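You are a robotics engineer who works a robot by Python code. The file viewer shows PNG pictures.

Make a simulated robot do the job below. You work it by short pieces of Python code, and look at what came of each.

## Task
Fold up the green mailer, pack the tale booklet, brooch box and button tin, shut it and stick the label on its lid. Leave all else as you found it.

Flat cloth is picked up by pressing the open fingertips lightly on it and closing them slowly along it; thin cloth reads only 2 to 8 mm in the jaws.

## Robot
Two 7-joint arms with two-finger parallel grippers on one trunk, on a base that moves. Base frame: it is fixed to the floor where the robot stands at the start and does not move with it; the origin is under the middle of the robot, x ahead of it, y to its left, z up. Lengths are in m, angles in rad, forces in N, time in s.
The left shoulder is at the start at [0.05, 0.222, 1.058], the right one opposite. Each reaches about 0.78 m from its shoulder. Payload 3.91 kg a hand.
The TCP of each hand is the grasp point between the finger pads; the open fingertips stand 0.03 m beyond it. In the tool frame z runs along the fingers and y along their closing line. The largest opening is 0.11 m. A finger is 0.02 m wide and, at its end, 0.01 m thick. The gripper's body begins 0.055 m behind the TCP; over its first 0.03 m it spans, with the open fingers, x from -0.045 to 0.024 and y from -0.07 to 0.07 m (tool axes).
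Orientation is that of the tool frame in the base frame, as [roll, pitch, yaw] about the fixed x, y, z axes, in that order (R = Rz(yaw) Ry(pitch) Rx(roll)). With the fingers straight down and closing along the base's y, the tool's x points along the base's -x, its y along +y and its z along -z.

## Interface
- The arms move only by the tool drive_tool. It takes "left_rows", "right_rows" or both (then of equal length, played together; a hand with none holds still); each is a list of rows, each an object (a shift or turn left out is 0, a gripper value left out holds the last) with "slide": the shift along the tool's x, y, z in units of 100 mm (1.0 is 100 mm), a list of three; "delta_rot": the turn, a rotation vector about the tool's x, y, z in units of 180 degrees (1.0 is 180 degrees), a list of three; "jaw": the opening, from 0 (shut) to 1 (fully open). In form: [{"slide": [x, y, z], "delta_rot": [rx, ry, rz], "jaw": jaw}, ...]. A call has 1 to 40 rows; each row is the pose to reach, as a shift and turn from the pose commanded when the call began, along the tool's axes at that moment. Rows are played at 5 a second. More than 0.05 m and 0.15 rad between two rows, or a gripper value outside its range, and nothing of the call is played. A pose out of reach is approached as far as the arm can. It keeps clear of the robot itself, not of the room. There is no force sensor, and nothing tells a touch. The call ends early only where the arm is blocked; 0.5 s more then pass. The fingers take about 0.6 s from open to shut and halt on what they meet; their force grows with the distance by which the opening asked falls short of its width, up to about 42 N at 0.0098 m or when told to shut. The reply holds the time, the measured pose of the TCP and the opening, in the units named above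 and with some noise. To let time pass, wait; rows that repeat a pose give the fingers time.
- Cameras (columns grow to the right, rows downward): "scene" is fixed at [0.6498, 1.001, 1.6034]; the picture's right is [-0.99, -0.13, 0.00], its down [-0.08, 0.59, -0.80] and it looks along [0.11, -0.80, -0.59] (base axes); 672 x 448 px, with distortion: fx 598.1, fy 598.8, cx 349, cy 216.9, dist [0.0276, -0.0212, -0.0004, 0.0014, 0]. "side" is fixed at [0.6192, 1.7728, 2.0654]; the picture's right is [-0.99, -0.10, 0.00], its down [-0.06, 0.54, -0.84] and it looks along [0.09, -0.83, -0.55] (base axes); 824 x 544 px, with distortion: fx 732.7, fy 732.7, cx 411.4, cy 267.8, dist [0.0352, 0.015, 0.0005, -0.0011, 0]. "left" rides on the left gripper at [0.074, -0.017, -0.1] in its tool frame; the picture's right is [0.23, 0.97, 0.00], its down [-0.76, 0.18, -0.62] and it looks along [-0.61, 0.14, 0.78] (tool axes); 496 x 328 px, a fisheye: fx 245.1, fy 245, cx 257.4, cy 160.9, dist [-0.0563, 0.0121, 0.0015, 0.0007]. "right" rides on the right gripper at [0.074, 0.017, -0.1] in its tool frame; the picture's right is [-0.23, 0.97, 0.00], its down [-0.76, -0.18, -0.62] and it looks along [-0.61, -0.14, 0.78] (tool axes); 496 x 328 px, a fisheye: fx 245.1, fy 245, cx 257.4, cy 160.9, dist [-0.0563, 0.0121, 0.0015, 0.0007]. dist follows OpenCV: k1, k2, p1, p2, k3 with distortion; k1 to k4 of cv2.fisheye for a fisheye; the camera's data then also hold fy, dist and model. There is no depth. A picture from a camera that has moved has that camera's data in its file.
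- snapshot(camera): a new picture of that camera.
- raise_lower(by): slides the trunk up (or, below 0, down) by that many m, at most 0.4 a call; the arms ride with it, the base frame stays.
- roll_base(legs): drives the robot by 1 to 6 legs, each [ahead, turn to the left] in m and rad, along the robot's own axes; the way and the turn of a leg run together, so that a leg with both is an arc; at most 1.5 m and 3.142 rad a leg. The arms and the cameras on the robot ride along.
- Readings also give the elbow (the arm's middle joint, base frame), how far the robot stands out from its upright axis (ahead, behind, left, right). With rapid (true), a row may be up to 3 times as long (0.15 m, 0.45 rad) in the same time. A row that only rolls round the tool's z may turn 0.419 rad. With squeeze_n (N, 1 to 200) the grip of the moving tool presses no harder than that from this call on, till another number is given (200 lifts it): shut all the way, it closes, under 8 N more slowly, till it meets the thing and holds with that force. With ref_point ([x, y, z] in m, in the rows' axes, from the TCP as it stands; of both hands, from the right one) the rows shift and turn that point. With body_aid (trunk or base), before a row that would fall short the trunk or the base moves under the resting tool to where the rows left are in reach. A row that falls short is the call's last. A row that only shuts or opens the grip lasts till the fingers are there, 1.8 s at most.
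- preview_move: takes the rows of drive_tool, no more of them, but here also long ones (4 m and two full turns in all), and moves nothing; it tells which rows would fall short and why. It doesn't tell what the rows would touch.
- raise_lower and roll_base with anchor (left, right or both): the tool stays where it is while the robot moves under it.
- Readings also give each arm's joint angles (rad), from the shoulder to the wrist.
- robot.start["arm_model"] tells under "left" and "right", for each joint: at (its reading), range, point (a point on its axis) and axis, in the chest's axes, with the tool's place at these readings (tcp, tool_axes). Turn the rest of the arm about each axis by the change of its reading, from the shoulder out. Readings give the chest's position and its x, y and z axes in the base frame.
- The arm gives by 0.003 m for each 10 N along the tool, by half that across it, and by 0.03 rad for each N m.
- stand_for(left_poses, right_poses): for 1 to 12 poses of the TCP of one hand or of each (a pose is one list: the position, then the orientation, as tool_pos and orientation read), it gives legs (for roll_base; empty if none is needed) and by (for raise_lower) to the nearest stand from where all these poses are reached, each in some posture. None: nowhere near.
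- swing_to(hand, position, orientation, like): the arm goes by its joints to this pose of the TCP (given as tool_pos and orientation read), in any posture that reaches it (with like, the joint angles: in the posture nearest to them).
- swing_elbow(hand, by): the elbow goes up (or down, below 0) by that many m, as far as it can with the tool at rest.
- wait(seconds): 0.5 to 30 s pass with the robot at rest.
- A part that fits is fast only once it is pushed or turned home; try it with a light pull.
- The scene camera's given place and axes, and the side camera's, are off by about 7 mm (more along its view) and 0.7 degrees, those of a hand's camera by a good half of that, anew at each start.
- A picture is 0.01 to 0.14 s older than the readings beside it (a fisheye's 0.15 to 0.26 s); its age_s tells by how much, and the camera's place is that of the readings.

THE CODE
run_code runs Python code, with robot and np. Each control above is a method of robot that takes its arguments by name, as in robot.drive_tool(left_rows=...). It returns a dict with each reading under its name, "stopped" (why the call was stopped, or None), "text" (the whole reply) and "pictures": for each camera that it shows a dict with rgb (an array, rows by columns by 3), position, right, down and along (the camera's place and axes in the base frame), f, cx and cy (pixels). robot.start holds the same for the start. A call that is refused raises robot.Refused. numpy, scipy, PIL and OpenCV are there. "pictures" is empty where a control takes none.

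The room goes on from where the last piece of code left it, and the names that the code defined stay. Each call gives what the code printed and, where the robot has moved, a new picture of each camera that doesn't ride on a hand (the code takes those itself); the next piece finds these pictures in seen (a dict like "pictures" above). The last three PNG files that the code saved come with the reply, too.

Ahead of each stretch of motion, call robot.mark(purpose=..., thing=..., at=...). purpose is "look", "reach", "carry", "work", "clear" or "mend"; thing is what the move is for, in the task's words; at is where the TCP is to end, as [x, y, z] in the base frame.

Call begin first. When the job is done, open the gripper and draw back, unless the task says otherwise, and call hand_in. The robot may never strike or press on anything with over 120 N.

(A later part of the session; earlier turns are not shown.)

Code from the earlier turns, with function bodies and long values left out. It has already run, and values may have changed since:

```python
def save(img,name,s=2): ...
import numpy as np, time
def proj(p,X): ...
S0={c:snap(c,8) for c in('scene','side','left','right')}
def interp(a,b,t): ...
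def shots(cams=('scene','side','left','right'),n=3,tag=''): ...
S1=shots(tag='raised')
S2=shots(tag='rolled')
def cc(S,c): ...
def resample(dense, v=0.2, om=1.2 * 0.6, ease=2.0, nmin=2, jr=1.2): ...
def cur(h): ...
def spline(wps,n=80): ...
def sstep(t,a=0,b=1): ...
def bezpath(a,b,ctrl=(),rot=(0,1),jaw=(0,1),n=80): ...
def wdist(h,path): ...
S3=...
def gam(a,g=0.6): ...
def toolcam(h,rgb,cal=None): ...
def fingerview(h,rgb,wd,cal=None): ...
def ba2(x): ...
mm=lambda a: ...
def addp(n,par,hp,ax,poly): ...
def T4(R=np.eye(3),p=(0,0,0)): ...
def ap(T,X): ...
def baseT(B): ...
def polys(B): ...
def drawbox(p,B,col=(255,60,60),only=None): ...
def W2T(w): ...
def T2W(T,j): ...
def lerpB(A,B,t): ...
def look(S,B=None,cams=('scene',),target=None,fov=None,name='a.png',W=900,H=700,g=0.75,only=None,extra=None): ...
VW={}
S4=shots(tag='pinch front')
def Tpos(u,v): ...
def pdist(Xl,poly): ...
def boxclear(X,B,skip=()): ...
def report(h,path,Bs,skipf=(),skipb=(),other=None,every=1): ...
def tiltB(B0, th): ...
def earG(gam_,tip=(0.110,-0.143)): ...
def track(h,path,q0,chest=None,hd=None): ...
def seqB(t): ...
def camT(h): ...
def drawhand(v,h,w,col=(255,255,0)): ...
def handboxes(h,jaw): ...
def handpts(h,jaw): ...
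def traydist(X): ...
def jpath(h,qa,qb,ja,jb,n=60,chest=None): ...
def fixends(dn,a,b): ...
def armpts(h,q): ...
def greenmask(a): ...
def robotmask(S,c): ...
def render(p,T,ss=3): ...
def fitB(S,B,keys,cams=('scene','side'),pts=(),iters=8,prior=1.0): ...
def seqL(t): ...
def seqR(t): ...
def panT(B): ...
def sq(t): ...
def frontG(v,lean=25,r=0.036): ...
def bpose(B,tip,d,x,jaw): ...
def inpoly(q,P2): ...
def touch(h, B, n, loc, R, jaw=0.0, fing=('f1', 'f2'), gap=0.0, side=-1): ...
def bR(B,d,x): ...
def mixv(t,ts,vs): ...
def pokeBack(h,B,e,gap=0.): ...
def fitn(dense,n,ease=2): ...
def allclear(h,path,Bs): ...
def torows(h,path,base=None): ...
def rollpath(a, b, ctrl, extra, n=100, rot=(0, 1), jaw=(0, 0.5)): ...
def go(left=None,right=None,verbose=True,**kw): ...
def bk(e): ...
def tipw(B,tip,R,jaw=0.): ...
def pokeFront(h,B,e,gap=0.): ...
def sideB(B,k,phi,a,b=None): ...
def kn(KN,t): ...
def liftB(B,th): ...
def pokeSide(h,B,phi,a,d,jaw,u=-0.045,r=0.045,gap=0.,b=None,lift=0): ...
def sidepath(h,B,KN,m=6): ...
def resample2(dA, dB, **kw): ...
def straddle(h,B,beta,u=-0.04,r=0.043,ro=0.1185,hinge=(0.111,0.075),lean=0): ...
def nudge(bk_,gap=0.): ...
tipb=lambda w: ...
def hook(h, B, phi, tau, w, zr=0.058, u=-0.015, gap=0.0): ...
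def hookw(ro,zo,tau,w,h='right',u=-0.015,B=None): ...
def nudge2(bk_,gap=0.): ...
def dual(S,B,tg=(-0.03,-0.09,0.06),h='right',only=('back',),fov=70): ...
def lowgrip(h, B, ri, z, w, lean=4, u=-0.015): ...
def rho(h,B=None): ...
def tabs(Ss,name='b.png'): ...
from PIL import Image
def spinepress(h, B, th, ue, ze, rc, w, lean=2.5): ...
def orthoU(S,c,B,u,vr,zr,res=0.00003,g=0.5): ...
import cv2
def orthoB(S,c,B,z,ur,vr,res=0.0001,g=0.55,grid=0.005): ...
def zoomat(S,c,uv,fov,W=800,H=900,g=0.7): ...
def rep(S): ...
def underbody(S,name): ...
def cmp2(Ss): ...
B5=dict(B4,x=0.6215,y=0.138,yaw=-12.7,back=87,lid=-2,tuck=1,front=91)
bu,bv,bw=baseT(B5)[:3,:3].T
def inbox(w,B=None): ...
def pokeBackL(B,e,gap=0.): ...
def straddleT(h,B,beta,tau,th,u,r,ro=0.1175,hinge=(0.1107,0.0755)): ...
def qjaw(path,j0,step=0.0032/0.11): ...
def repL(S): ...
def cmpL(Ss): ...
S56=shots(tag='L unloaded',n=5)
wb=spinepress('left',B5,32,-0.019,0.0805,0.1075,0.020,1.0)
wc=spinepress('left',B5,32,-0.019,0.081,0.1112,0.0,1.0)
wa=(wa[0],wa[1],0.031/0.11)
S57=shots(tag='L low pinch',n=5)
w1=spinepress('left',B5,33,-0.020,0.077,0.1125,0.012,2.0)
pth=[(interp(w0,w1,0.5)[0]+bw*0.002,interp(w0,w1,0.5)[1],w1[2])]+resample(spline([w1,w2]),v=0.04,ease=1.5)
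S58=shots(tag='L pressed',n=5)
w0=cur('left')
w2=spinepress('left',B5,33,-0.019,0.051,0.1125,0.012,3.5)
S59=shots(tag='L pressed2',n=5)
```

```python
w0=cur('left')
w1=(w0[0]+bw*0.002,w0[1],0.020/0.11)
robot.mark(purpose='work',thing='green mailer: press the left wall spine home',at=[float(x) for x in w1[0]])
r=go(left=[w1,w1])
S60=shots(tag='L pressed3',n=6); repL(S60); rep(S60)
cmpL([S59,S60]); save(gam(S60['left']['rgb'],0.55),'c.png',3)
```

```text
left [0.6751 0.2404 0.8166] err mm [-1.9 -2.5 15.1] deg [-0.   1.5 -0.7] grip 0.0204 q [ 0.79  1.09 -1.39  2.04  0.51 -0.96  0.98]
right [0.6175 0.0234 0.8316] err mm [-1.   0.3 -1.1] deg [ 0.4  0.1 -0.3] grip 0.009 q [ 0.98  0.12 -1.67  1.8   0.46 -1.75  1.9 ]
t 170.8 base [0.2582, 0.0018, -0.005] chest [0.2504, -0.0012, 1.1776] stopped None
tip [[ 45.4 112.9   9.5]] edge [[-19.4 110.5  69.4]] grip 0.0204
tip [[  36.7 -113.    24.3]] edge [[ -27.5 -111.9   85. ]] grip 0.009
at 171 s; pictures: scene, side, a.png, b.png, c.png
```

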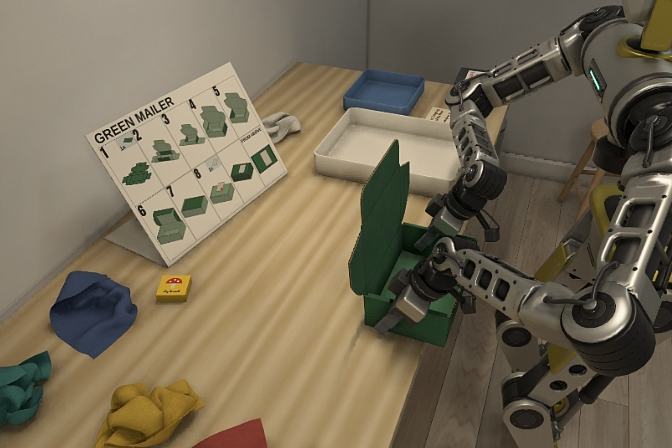

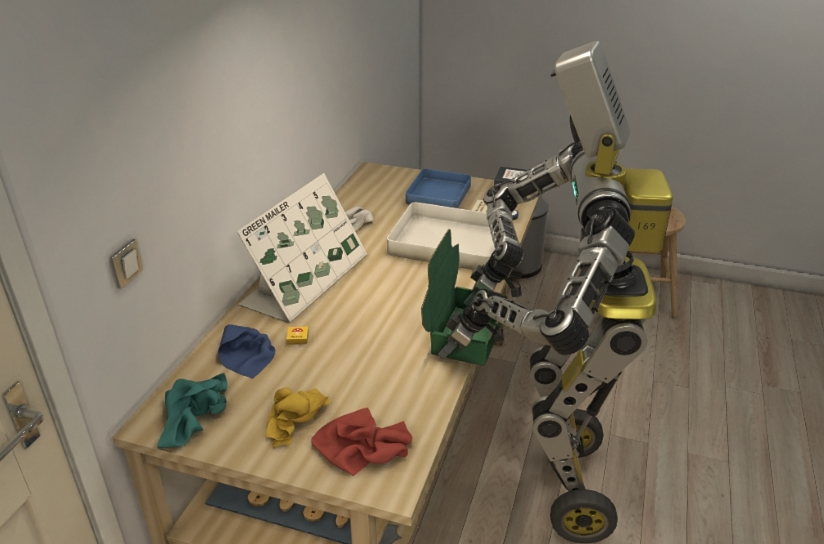

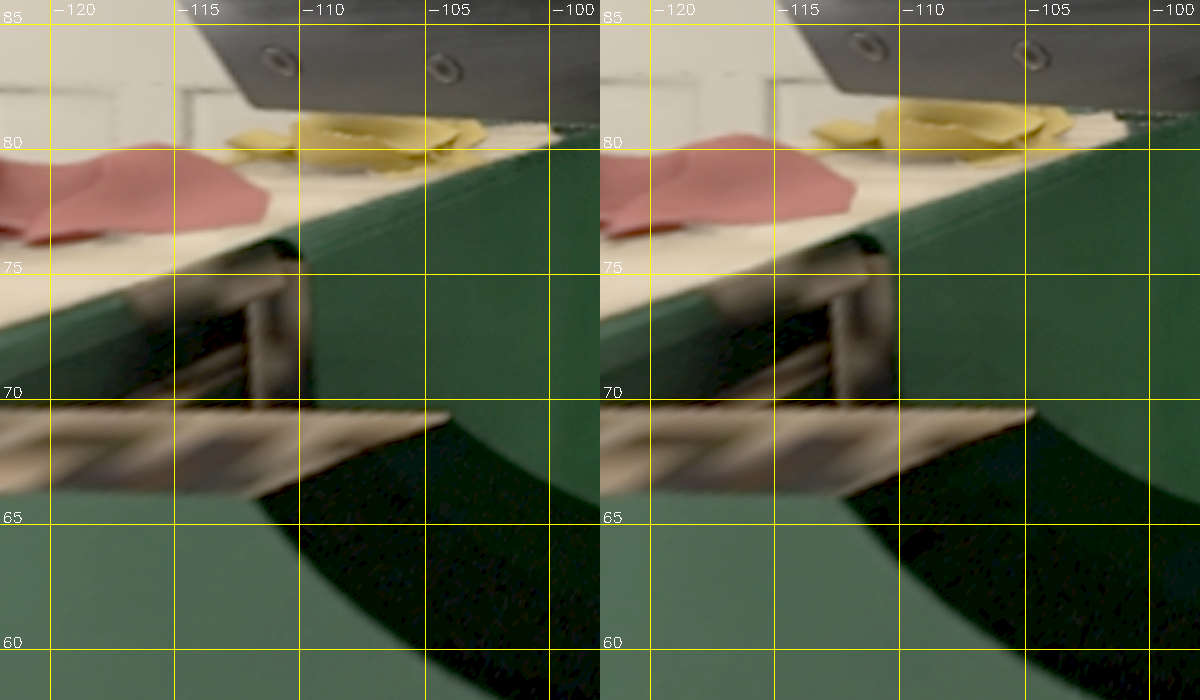

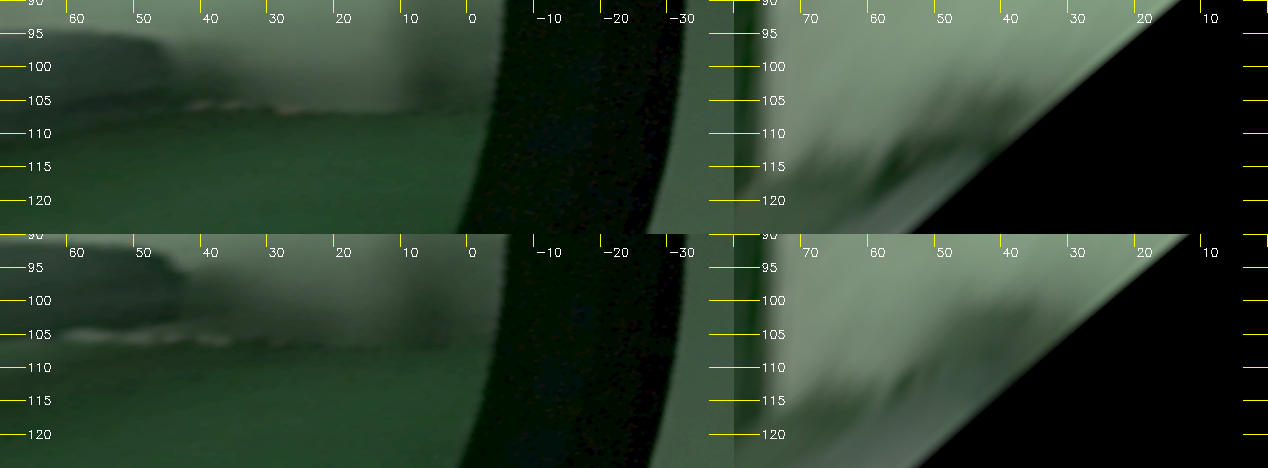

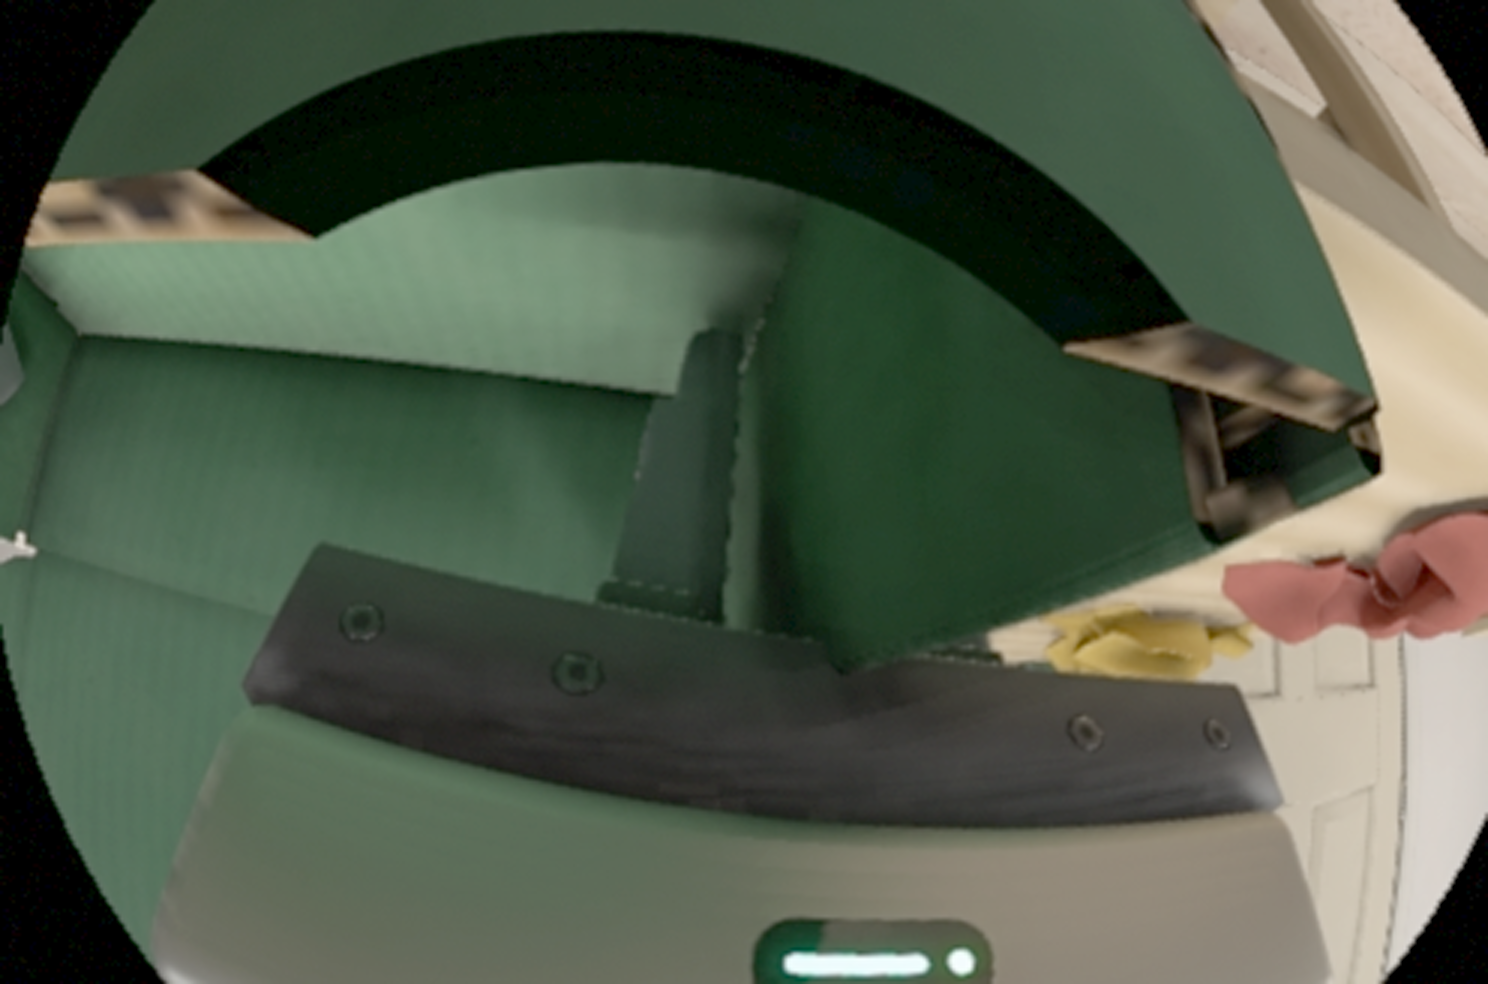

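```python
w0=cur('left')
w1=(w0[0]-bv*0.0055-bw*0.003,w0[1],w0[2])
robot.mark(purpose='work',thing='green mailer: press the left wall spine home',at=[float(x) for x in w1[0]])
r=go(left=resample(spline([w0,w1]),v=0.015,ease=1.0))
S61=shots(tag='L pressed4',n=6); repL(S61); rep(S61)
cmpL([S60,S61]); save(gam(S61['left']['rgb'],0.55),'c.png',3)
```

```text
left [0.675  0.2402 0.8162] err mm [-0.8  2.7 17.7] deg [-0.1  1.7 -0.7] grip 0.0204 q [ 0.79  1.08 -1.39  2.03  0.51 -0.96  0.97]
right [0.6172 0.0234 0.8314] err mm [-1.3  0.3 -1.3] deg [ 0.3  0.1 -0.4] grip 0.009 q [ 0.98  0.12 -1.67  1.8   0.46 -1.75  1.9 ]
t 171.7 base [0.2582, 0.0019, -0.005] chest [0.2504, -0.0013, 1.1772] stopped None
tip [[ 45.3 112.6   9.1]] edge [[-19.4 110.3  69.1]] grip 0.0204
tip [[  36.4 -113.1   24.1]] edge [[ -27.8 -111.9   84.8]] grip 0.009
at 172 s; pictures: scene, side, a.png, b.png, c.png
```

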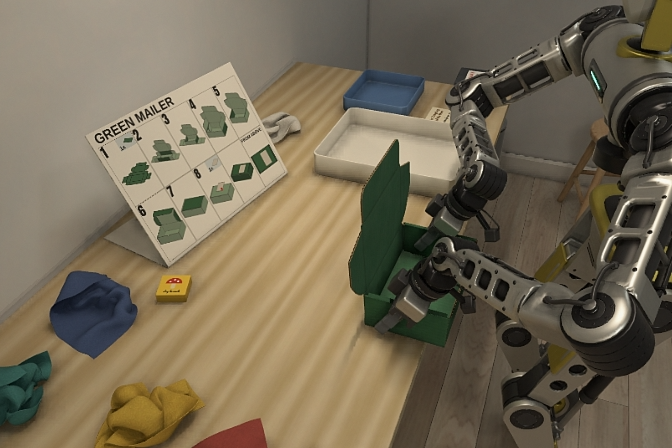

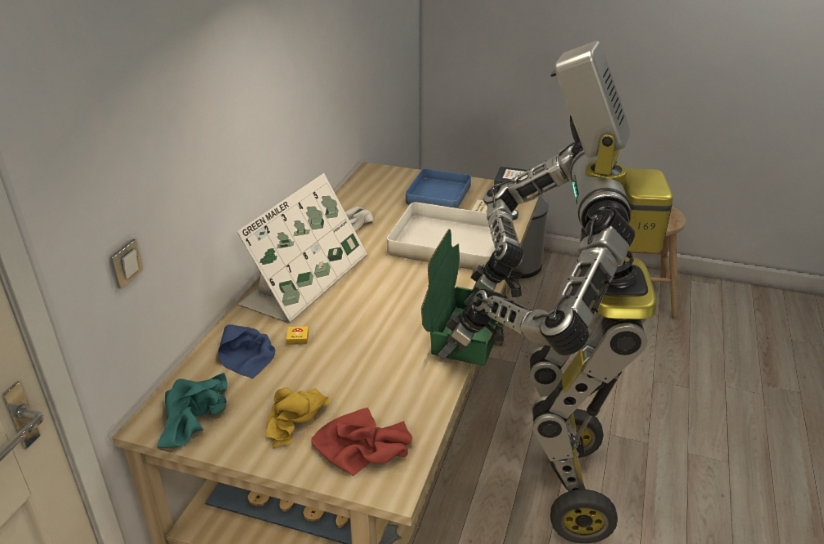

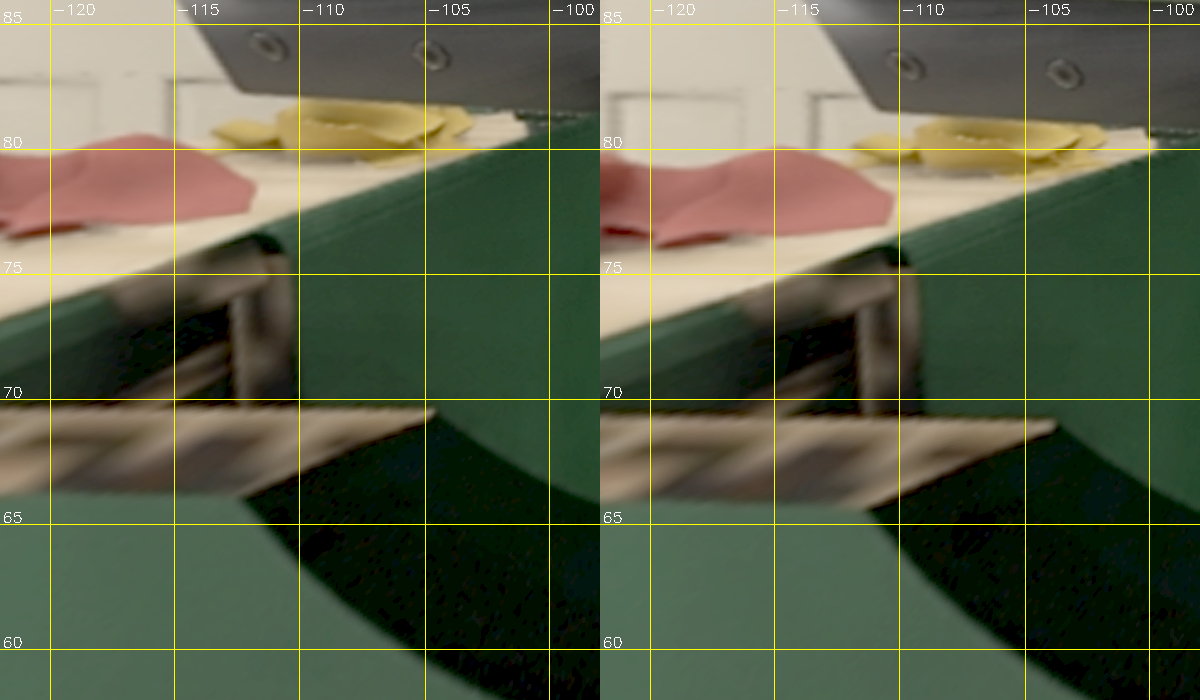

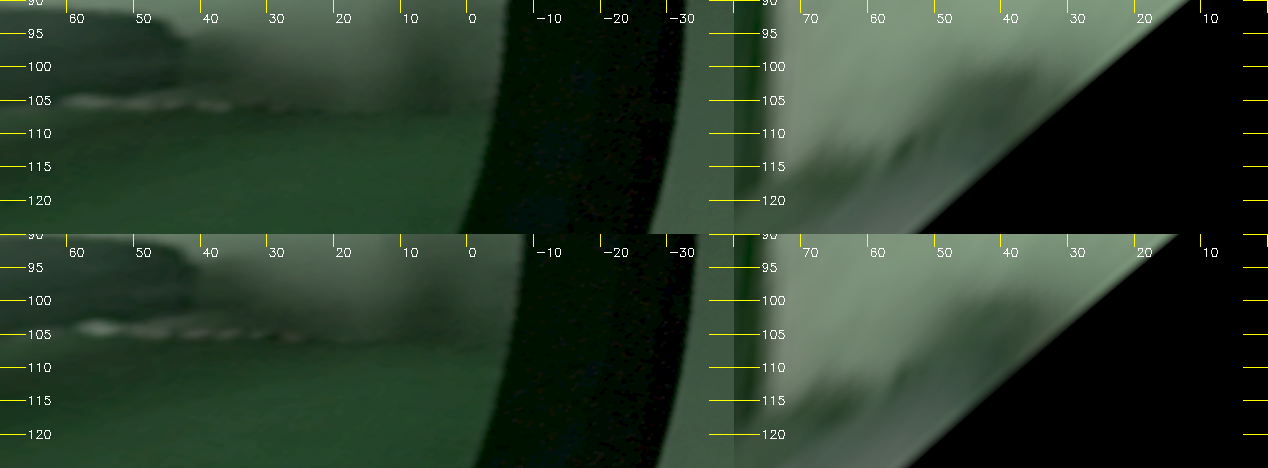

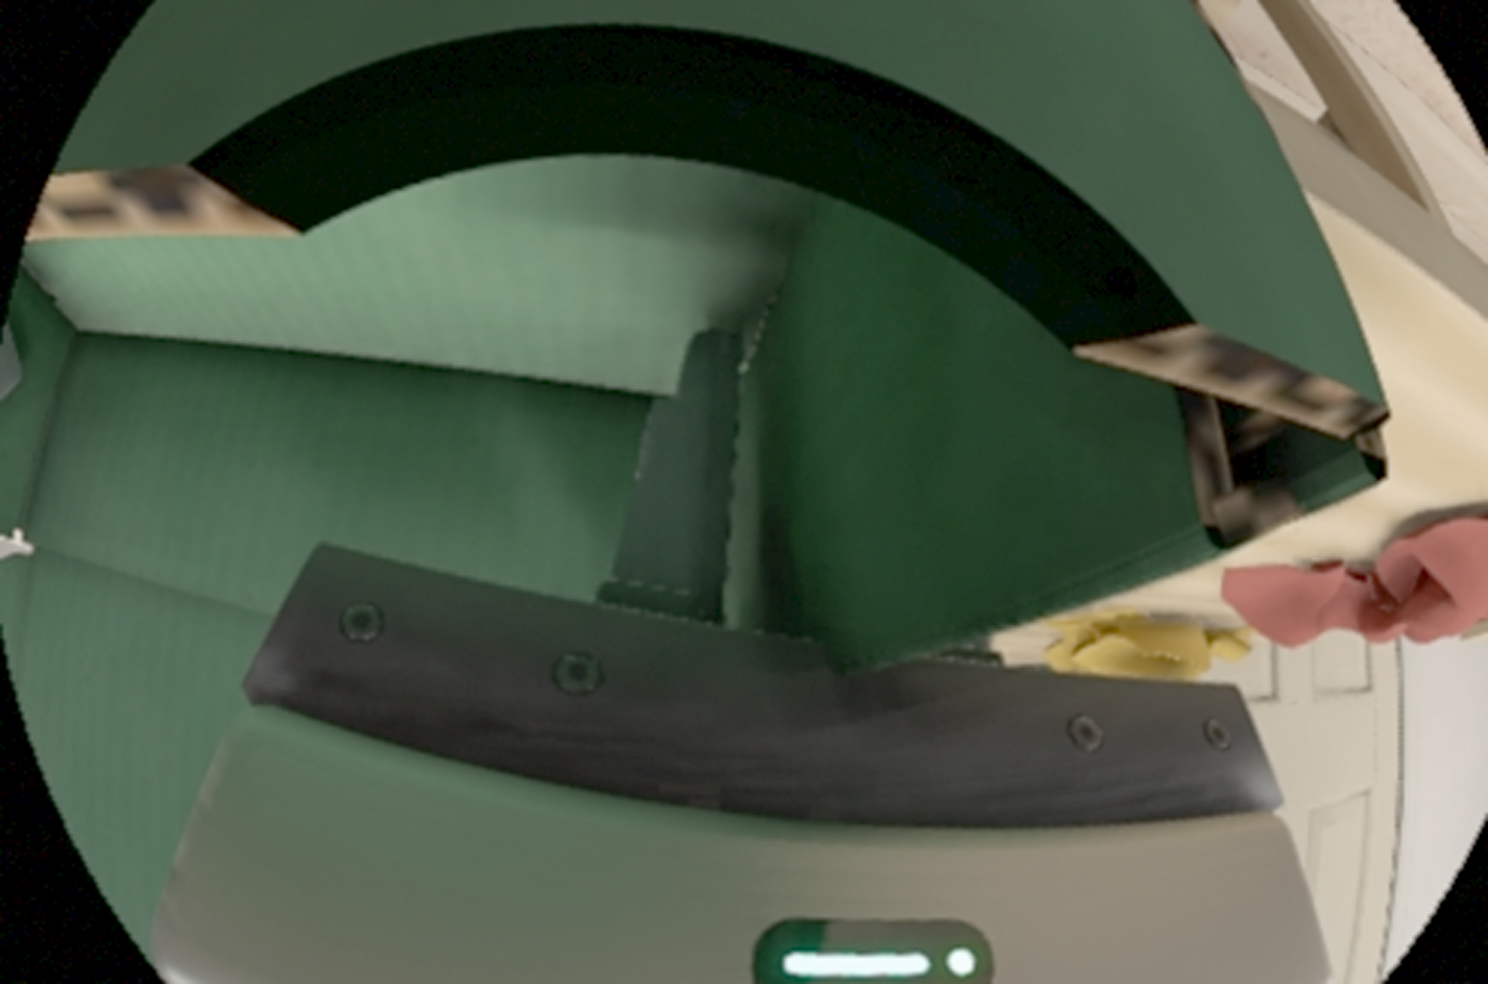

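```python
w0=cur('left')
w1=spinepress('left',B5,31,-0.019,0.083,0.1095,0.024,1.5)
robot.mark(purpose='work',thing='green mailer: check that the left wall stays locked',at=[float(x) for x in w1[0]])
r=go(left=resample(bezpath(w0,w1,jaw=(0,0.01)),v=0.07,ease=1.5))
S62=shots(tag='L lock test',n=10); repL(S62); rep(S62)
cmpL([S61,S62]); save(gam(S62['left']['rgb'],0.55),'c.png',3)
a=orthoU
def orthoV(S,c,B,v,ur,zr,res=0.0001,g=0.55):
    p=cc(S,c); us=np.arange(ur[1],ur[0],-res); zs=np.arange(zr[1],zr[0],-res)
    U,Z=np.meshgrid(us,zs); X=ap(baseT(B),np.c_[U.ravel(),np.full(U.size,v),Z.ravel()])
    uv=proj(p,X).astype(np.float32).reshape(U.shape+(2,))
    im=gam(cv2.remap(p['rgb'],uv[...,0],uv[...,1],cv2.INTER_CUBIC),g).copy()
    for k in np.arange(np.ceil(zr[0]*200),zr[1]*200):
        y=int((zr[1]-k/200)/res); cv2.line(im,(0,y),(25,y),(255,255,0),1); cv2.putText(im,'%d'%(k*5),(27,y+4),0,0.4,(255,255,255),1)
    return im
Image.fromarray(np.vstack([np.hstack([orthoV(S,'right',B5,0.107,(0.0,0.08),(-0.008,0.014)),orthoV(S,'left',B5,-0.108,(0.0,0.08),(-0.008,0.014))]) for S in (S56,S57,S62)])).save('b.png')
```

```text
left [0.6746 0.2386 0.8281] err mm [-0.3 -0.5 -1.6] deg [-0.2  0.2 -0. ] grip 0.0246 q [ 0.84  1.11 -1.4   2.07  0.56 -0.97  0.99]
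right [0.6172 0.0235 0.831 ] err mm [-1.3  0.4 -1.7] deg [ 0.1  0.2 -0.1] grip 0.009 q [ 0.98  0.12 -1.67  1.81  0.46 -1.76  1.9 ]
t 173.0 base [0.2582, 0.0017, -0.005] chest [0.2514, -0.0007, 1.1773] stopped None
tip [[ 45.1 110.4  20.8]] edge [[-19.1 109.   81.5]] grip 0.0246
tip [[  36.3 -113.1   23.7]] edge [[ -27.8 -111.9   84.4]] grip 0.009
at 173 s; pictures: scene, side, a.png, c.png, b.png
```

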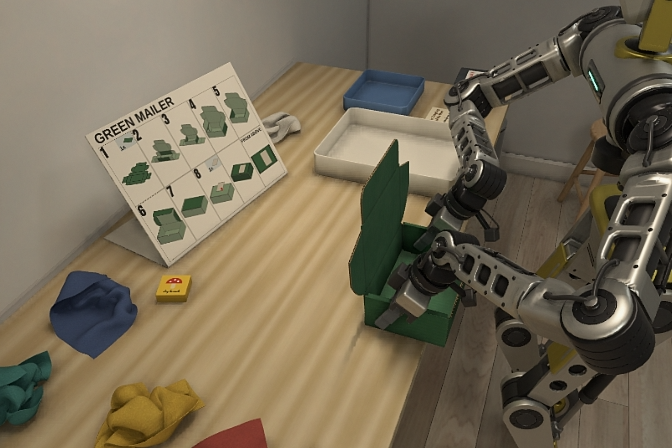

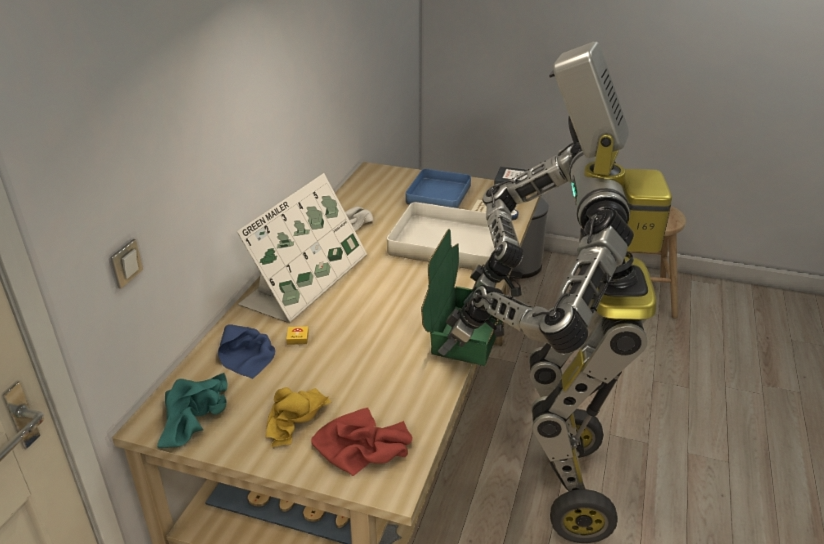

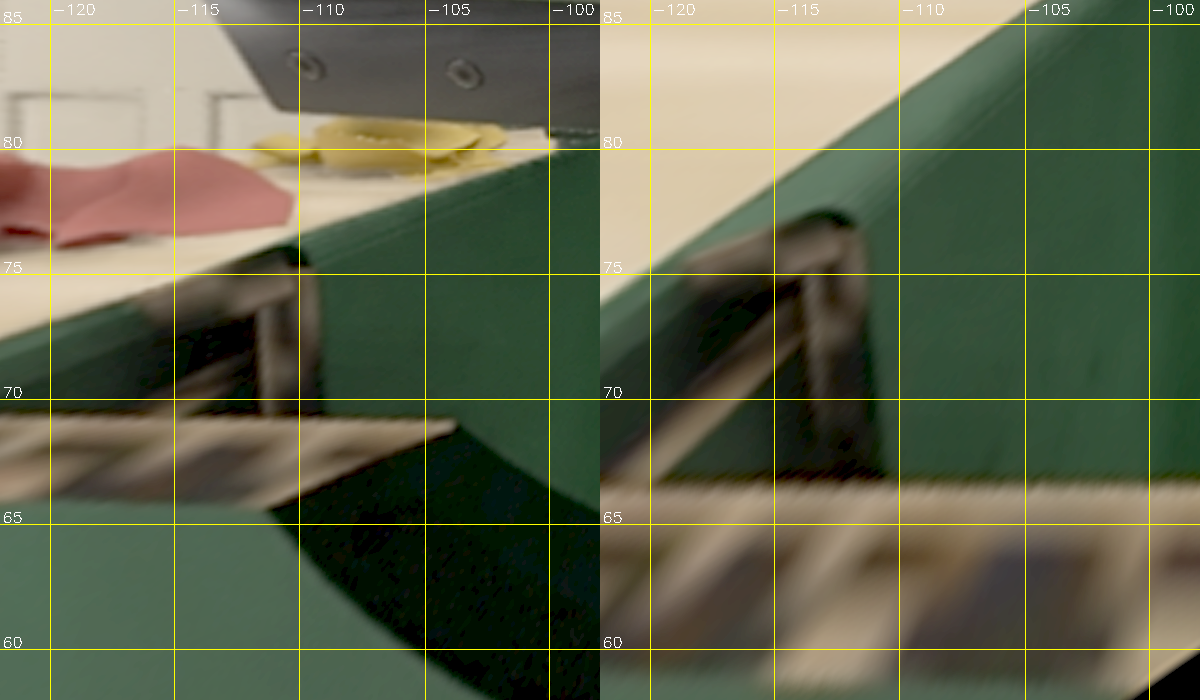

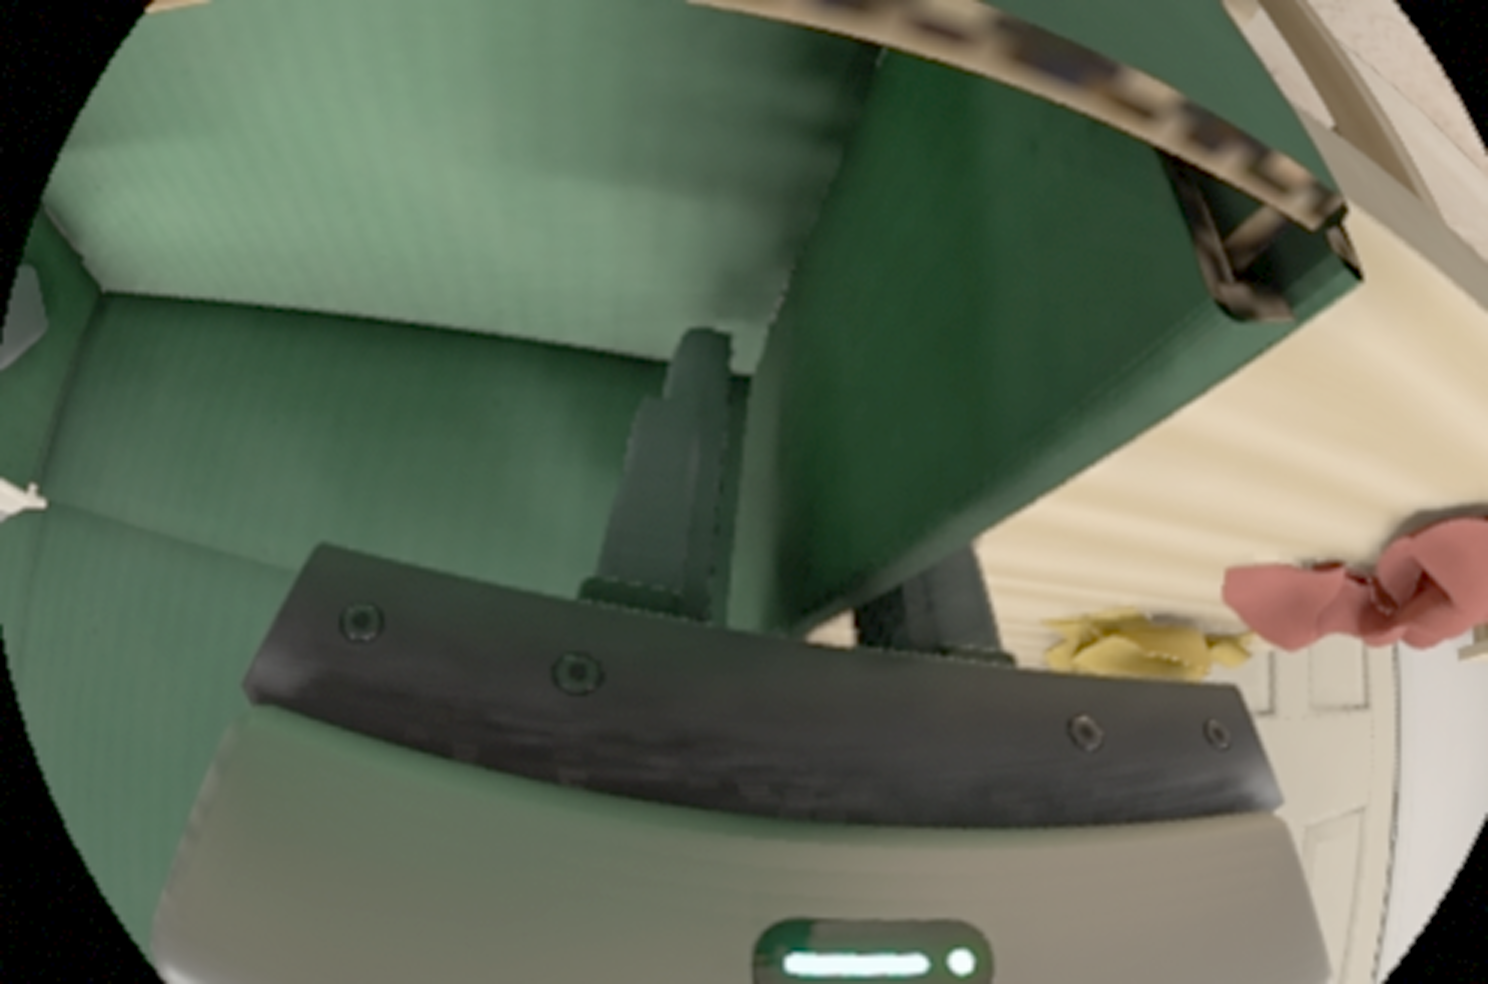

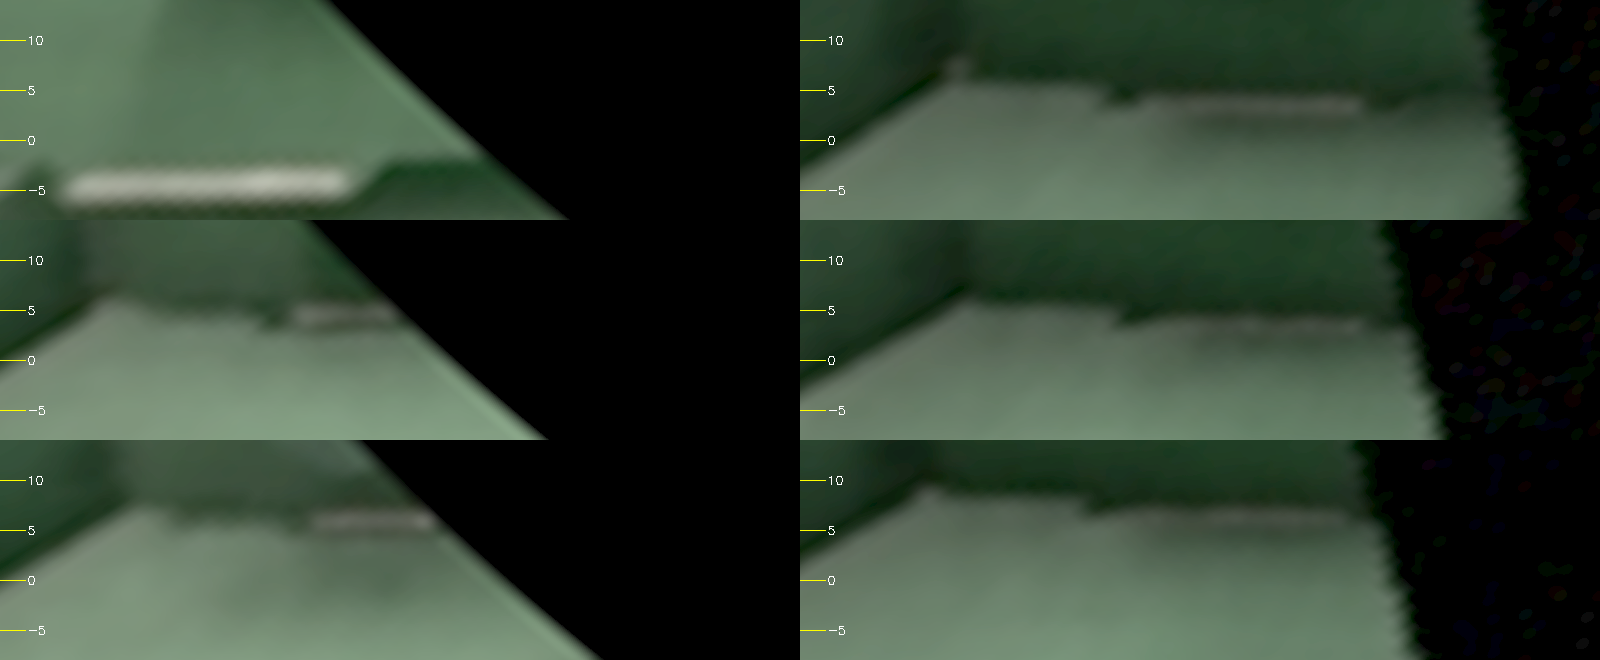

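```python
w0=cur('left')
w1=spinepress('left',B5,31,-0.019,0.083,0.1225,0.024,3.5)
w2=spinepress('left',B5,31,-0.019,0.066,0.1235,0.024,3.5)
print(inbox(w1),inbox(w2))
robot.mark(purpose='work',thing='green mailer: stroke the left inner wall down into its slots',at=[float(x) for x in w2[0]])
pth=resample(spline([w0,w1]),v=0.05,ease=1.0)+resample(spline([w1,w2]),v=0.035,ease=1.0); print(len(pth))
r=go(left=pth)
S63=shots(tag='L stroke',n=6); repL(S63); rep(S63)
cmpL([S62,S63]); save(gam(S63['left']['rgb'],0.55),'c.png',3)
```

```text
[ 45.3 126.2  22.6] [ 45.3 127.2   5.6]
7
left [0.6772 0.2475 0.82  ] err mm [-1.1 -6.5  7.3] deg [-1.   0.1 -0.6] grip 0.0251 q [ 0.82  1.11 -1.4   2.03  0.55 -0.94  0.96]
right [0.6183 0.0258 0.8338] err mm [-0.2  2.7  1.1] deg [ 0.4 -0.2 -0.1] grip 0.009 q [ 0.98  0.12 -1.66  1.8   0.46 -1.75  1.9 ]
t 174.6 base [0.2582, 0.0018, -0.005] chest [0.2517, -0.0018, 1.1772] stopped None
tip [[ 45.8 120.   12.8]] edge [[-18.7 118.   73.2]] grip 0.0251
tip [[  37.  -110.4   26.6]] edge [[ -27.4 -109.7   87. ]] grip 0.009
at 175 s; pictures: scene, side, a.png, b.png, c.png
```

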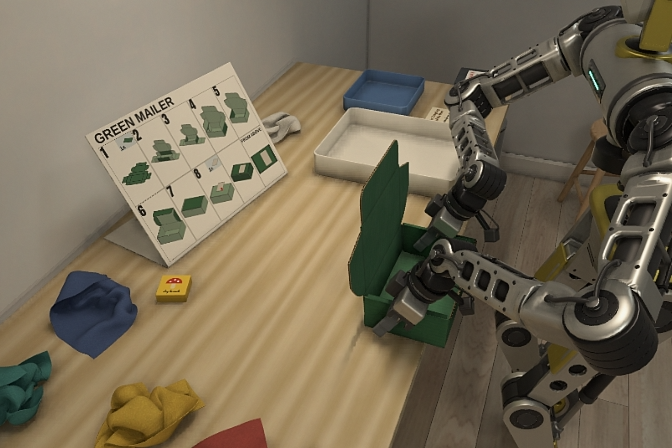

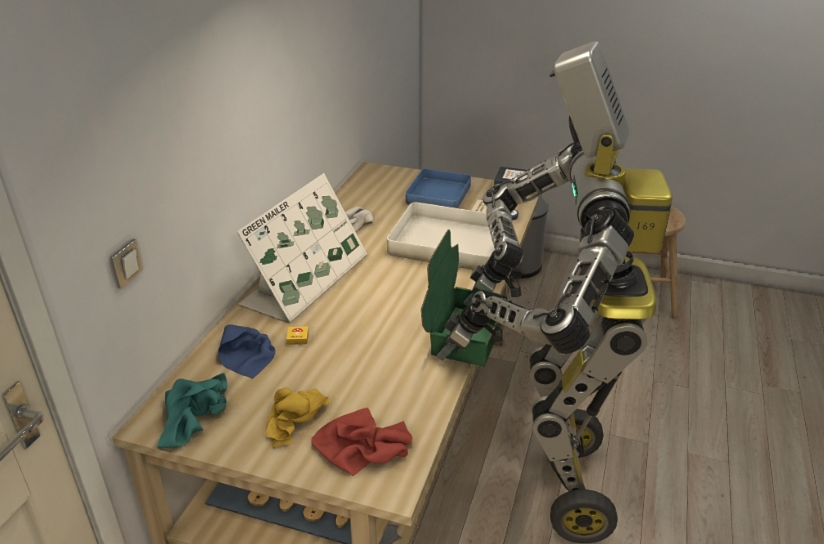

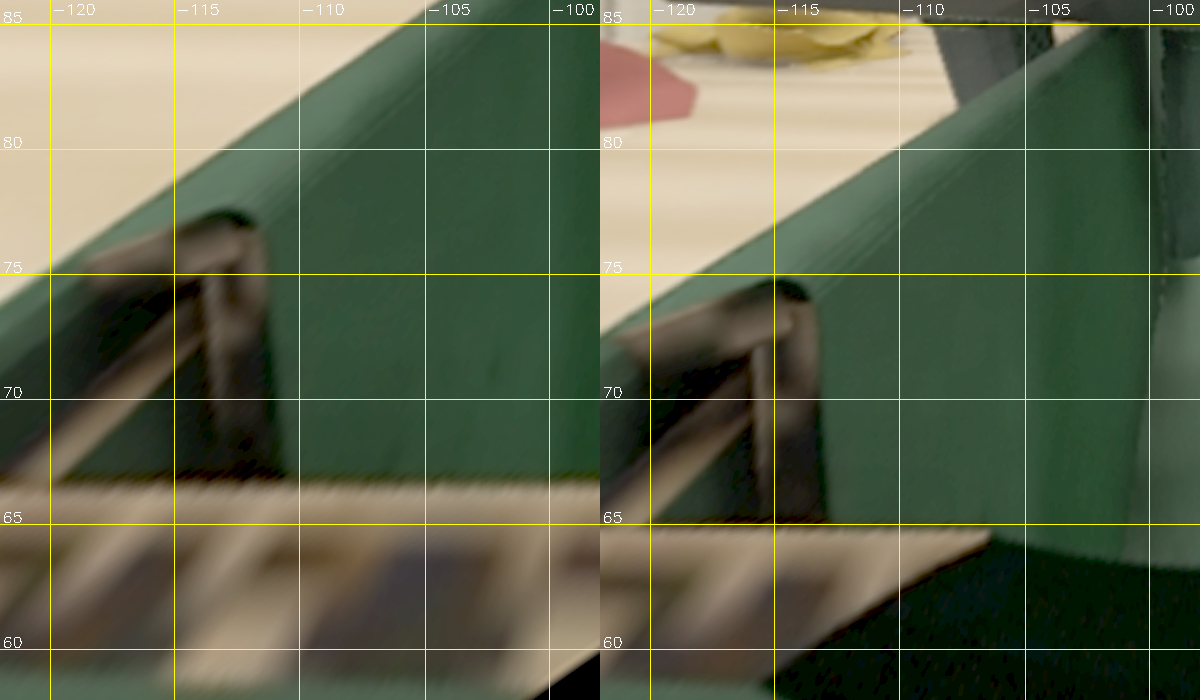

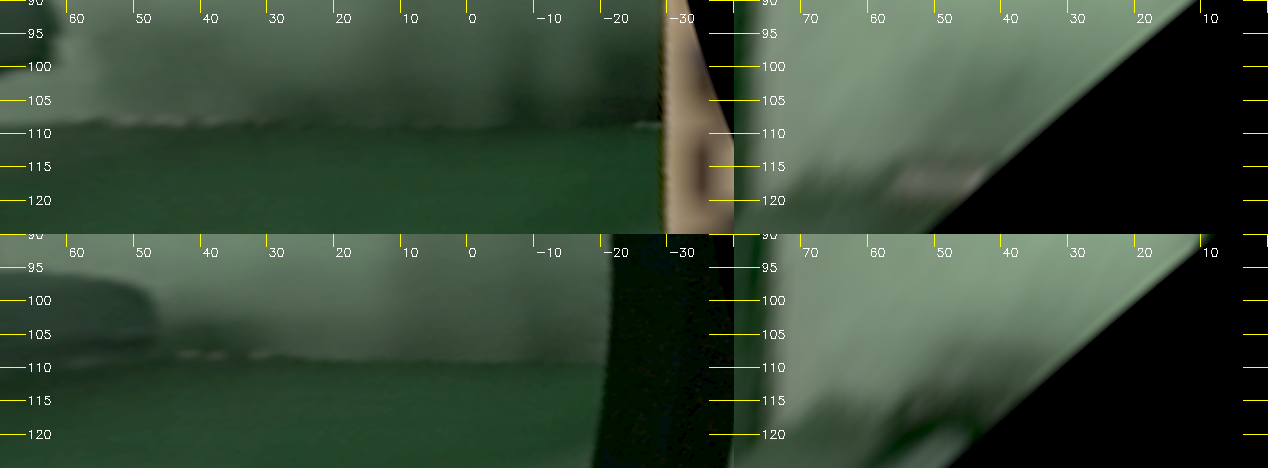

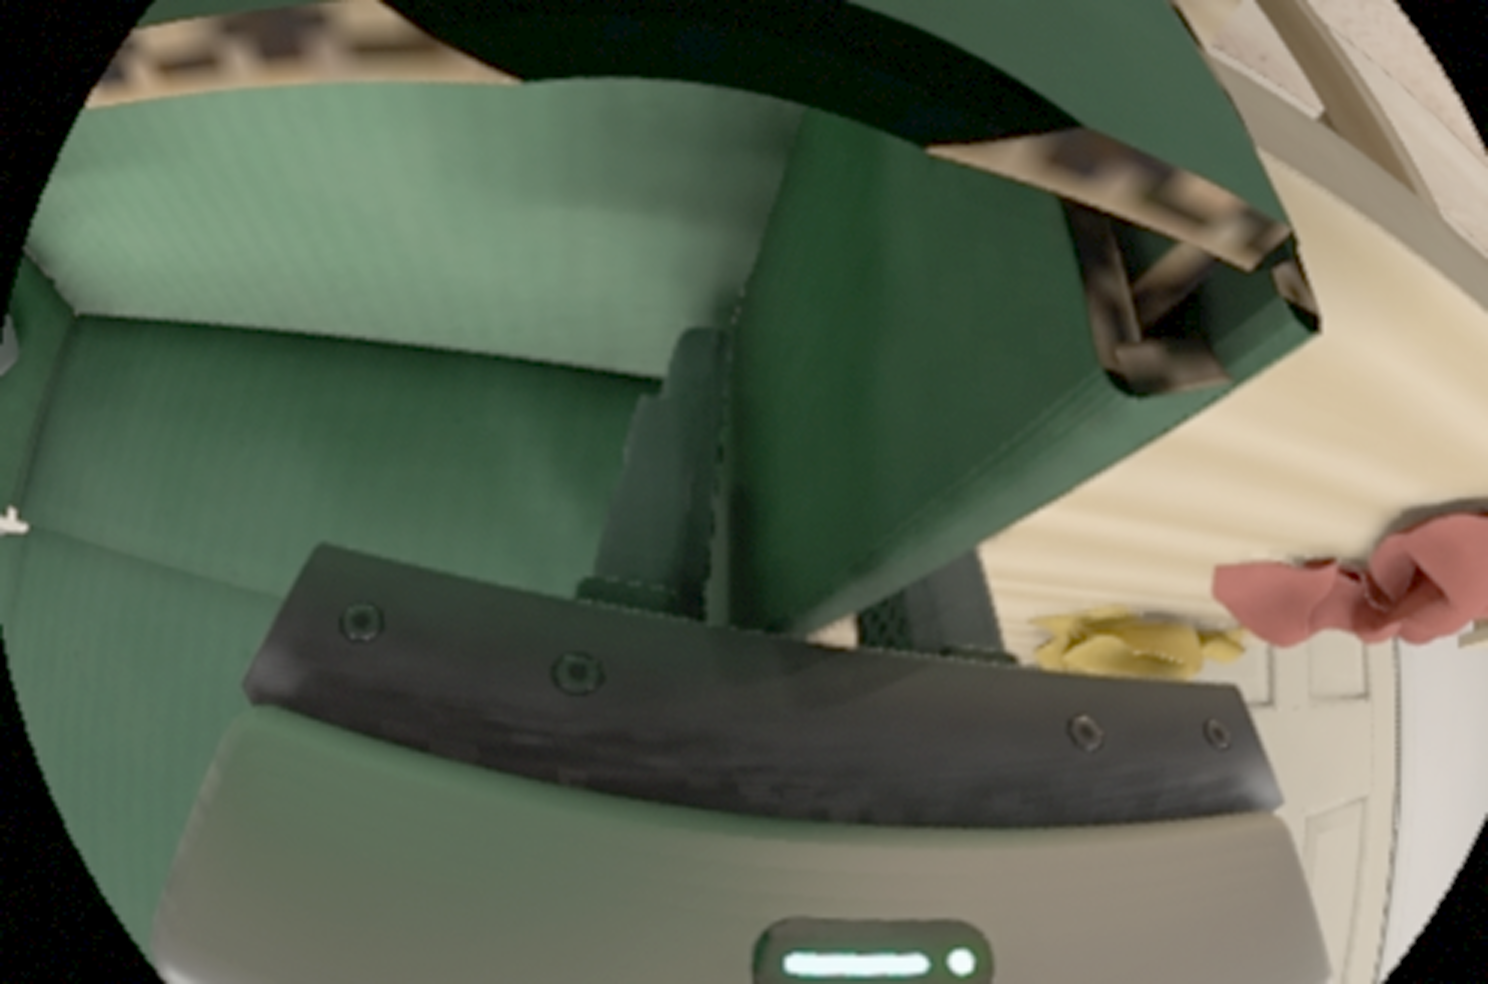

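```python
ims=[]
for S in (S0,S2,S63):
    row=[]
    for c in ('scene','side'):
        look(S,None,(c,),target=np.array([0.53,-0.65,0.80]),fov=13 if c=='scene' else 9,W=640,H=520,g=0.8,name='a.png'); row.append(VW[c]['rgb'])
    ims.append(np.vstack(row))
Image.fromarray(np.hstack(ims)).save('a.png')
save(gam(S2['right']['rgb'],0.8),'b.png',3)
Image.fromarray(np.hstack([gam(S['right']['rgb'],0.8) for S in (S0,S1,S3,S4)])).save('c.png')
for S in (S0,S1,S2,S3,S4): print(np.round(S['right']['position'],3),np.round(S['right']['along'],2))
```

```text
[ 0.23  -0.337  1.026] [ 0.61 -0.14 -0.78]
[ 0.23  -0.337  1.146] [ 0.61 -0.14 -0.78]
[ 0.481 -0.338  1.147] [ 0.61 -0.14 -0.78]
[ 0.482 -0.338  1.147] [ 0.61 -0.14 -0.78]
[ 0.481 -0.338  1.147] [ 0.61 -0.14 -0.78]
at 175 s; pictures: a.png, b.png, c.png
```

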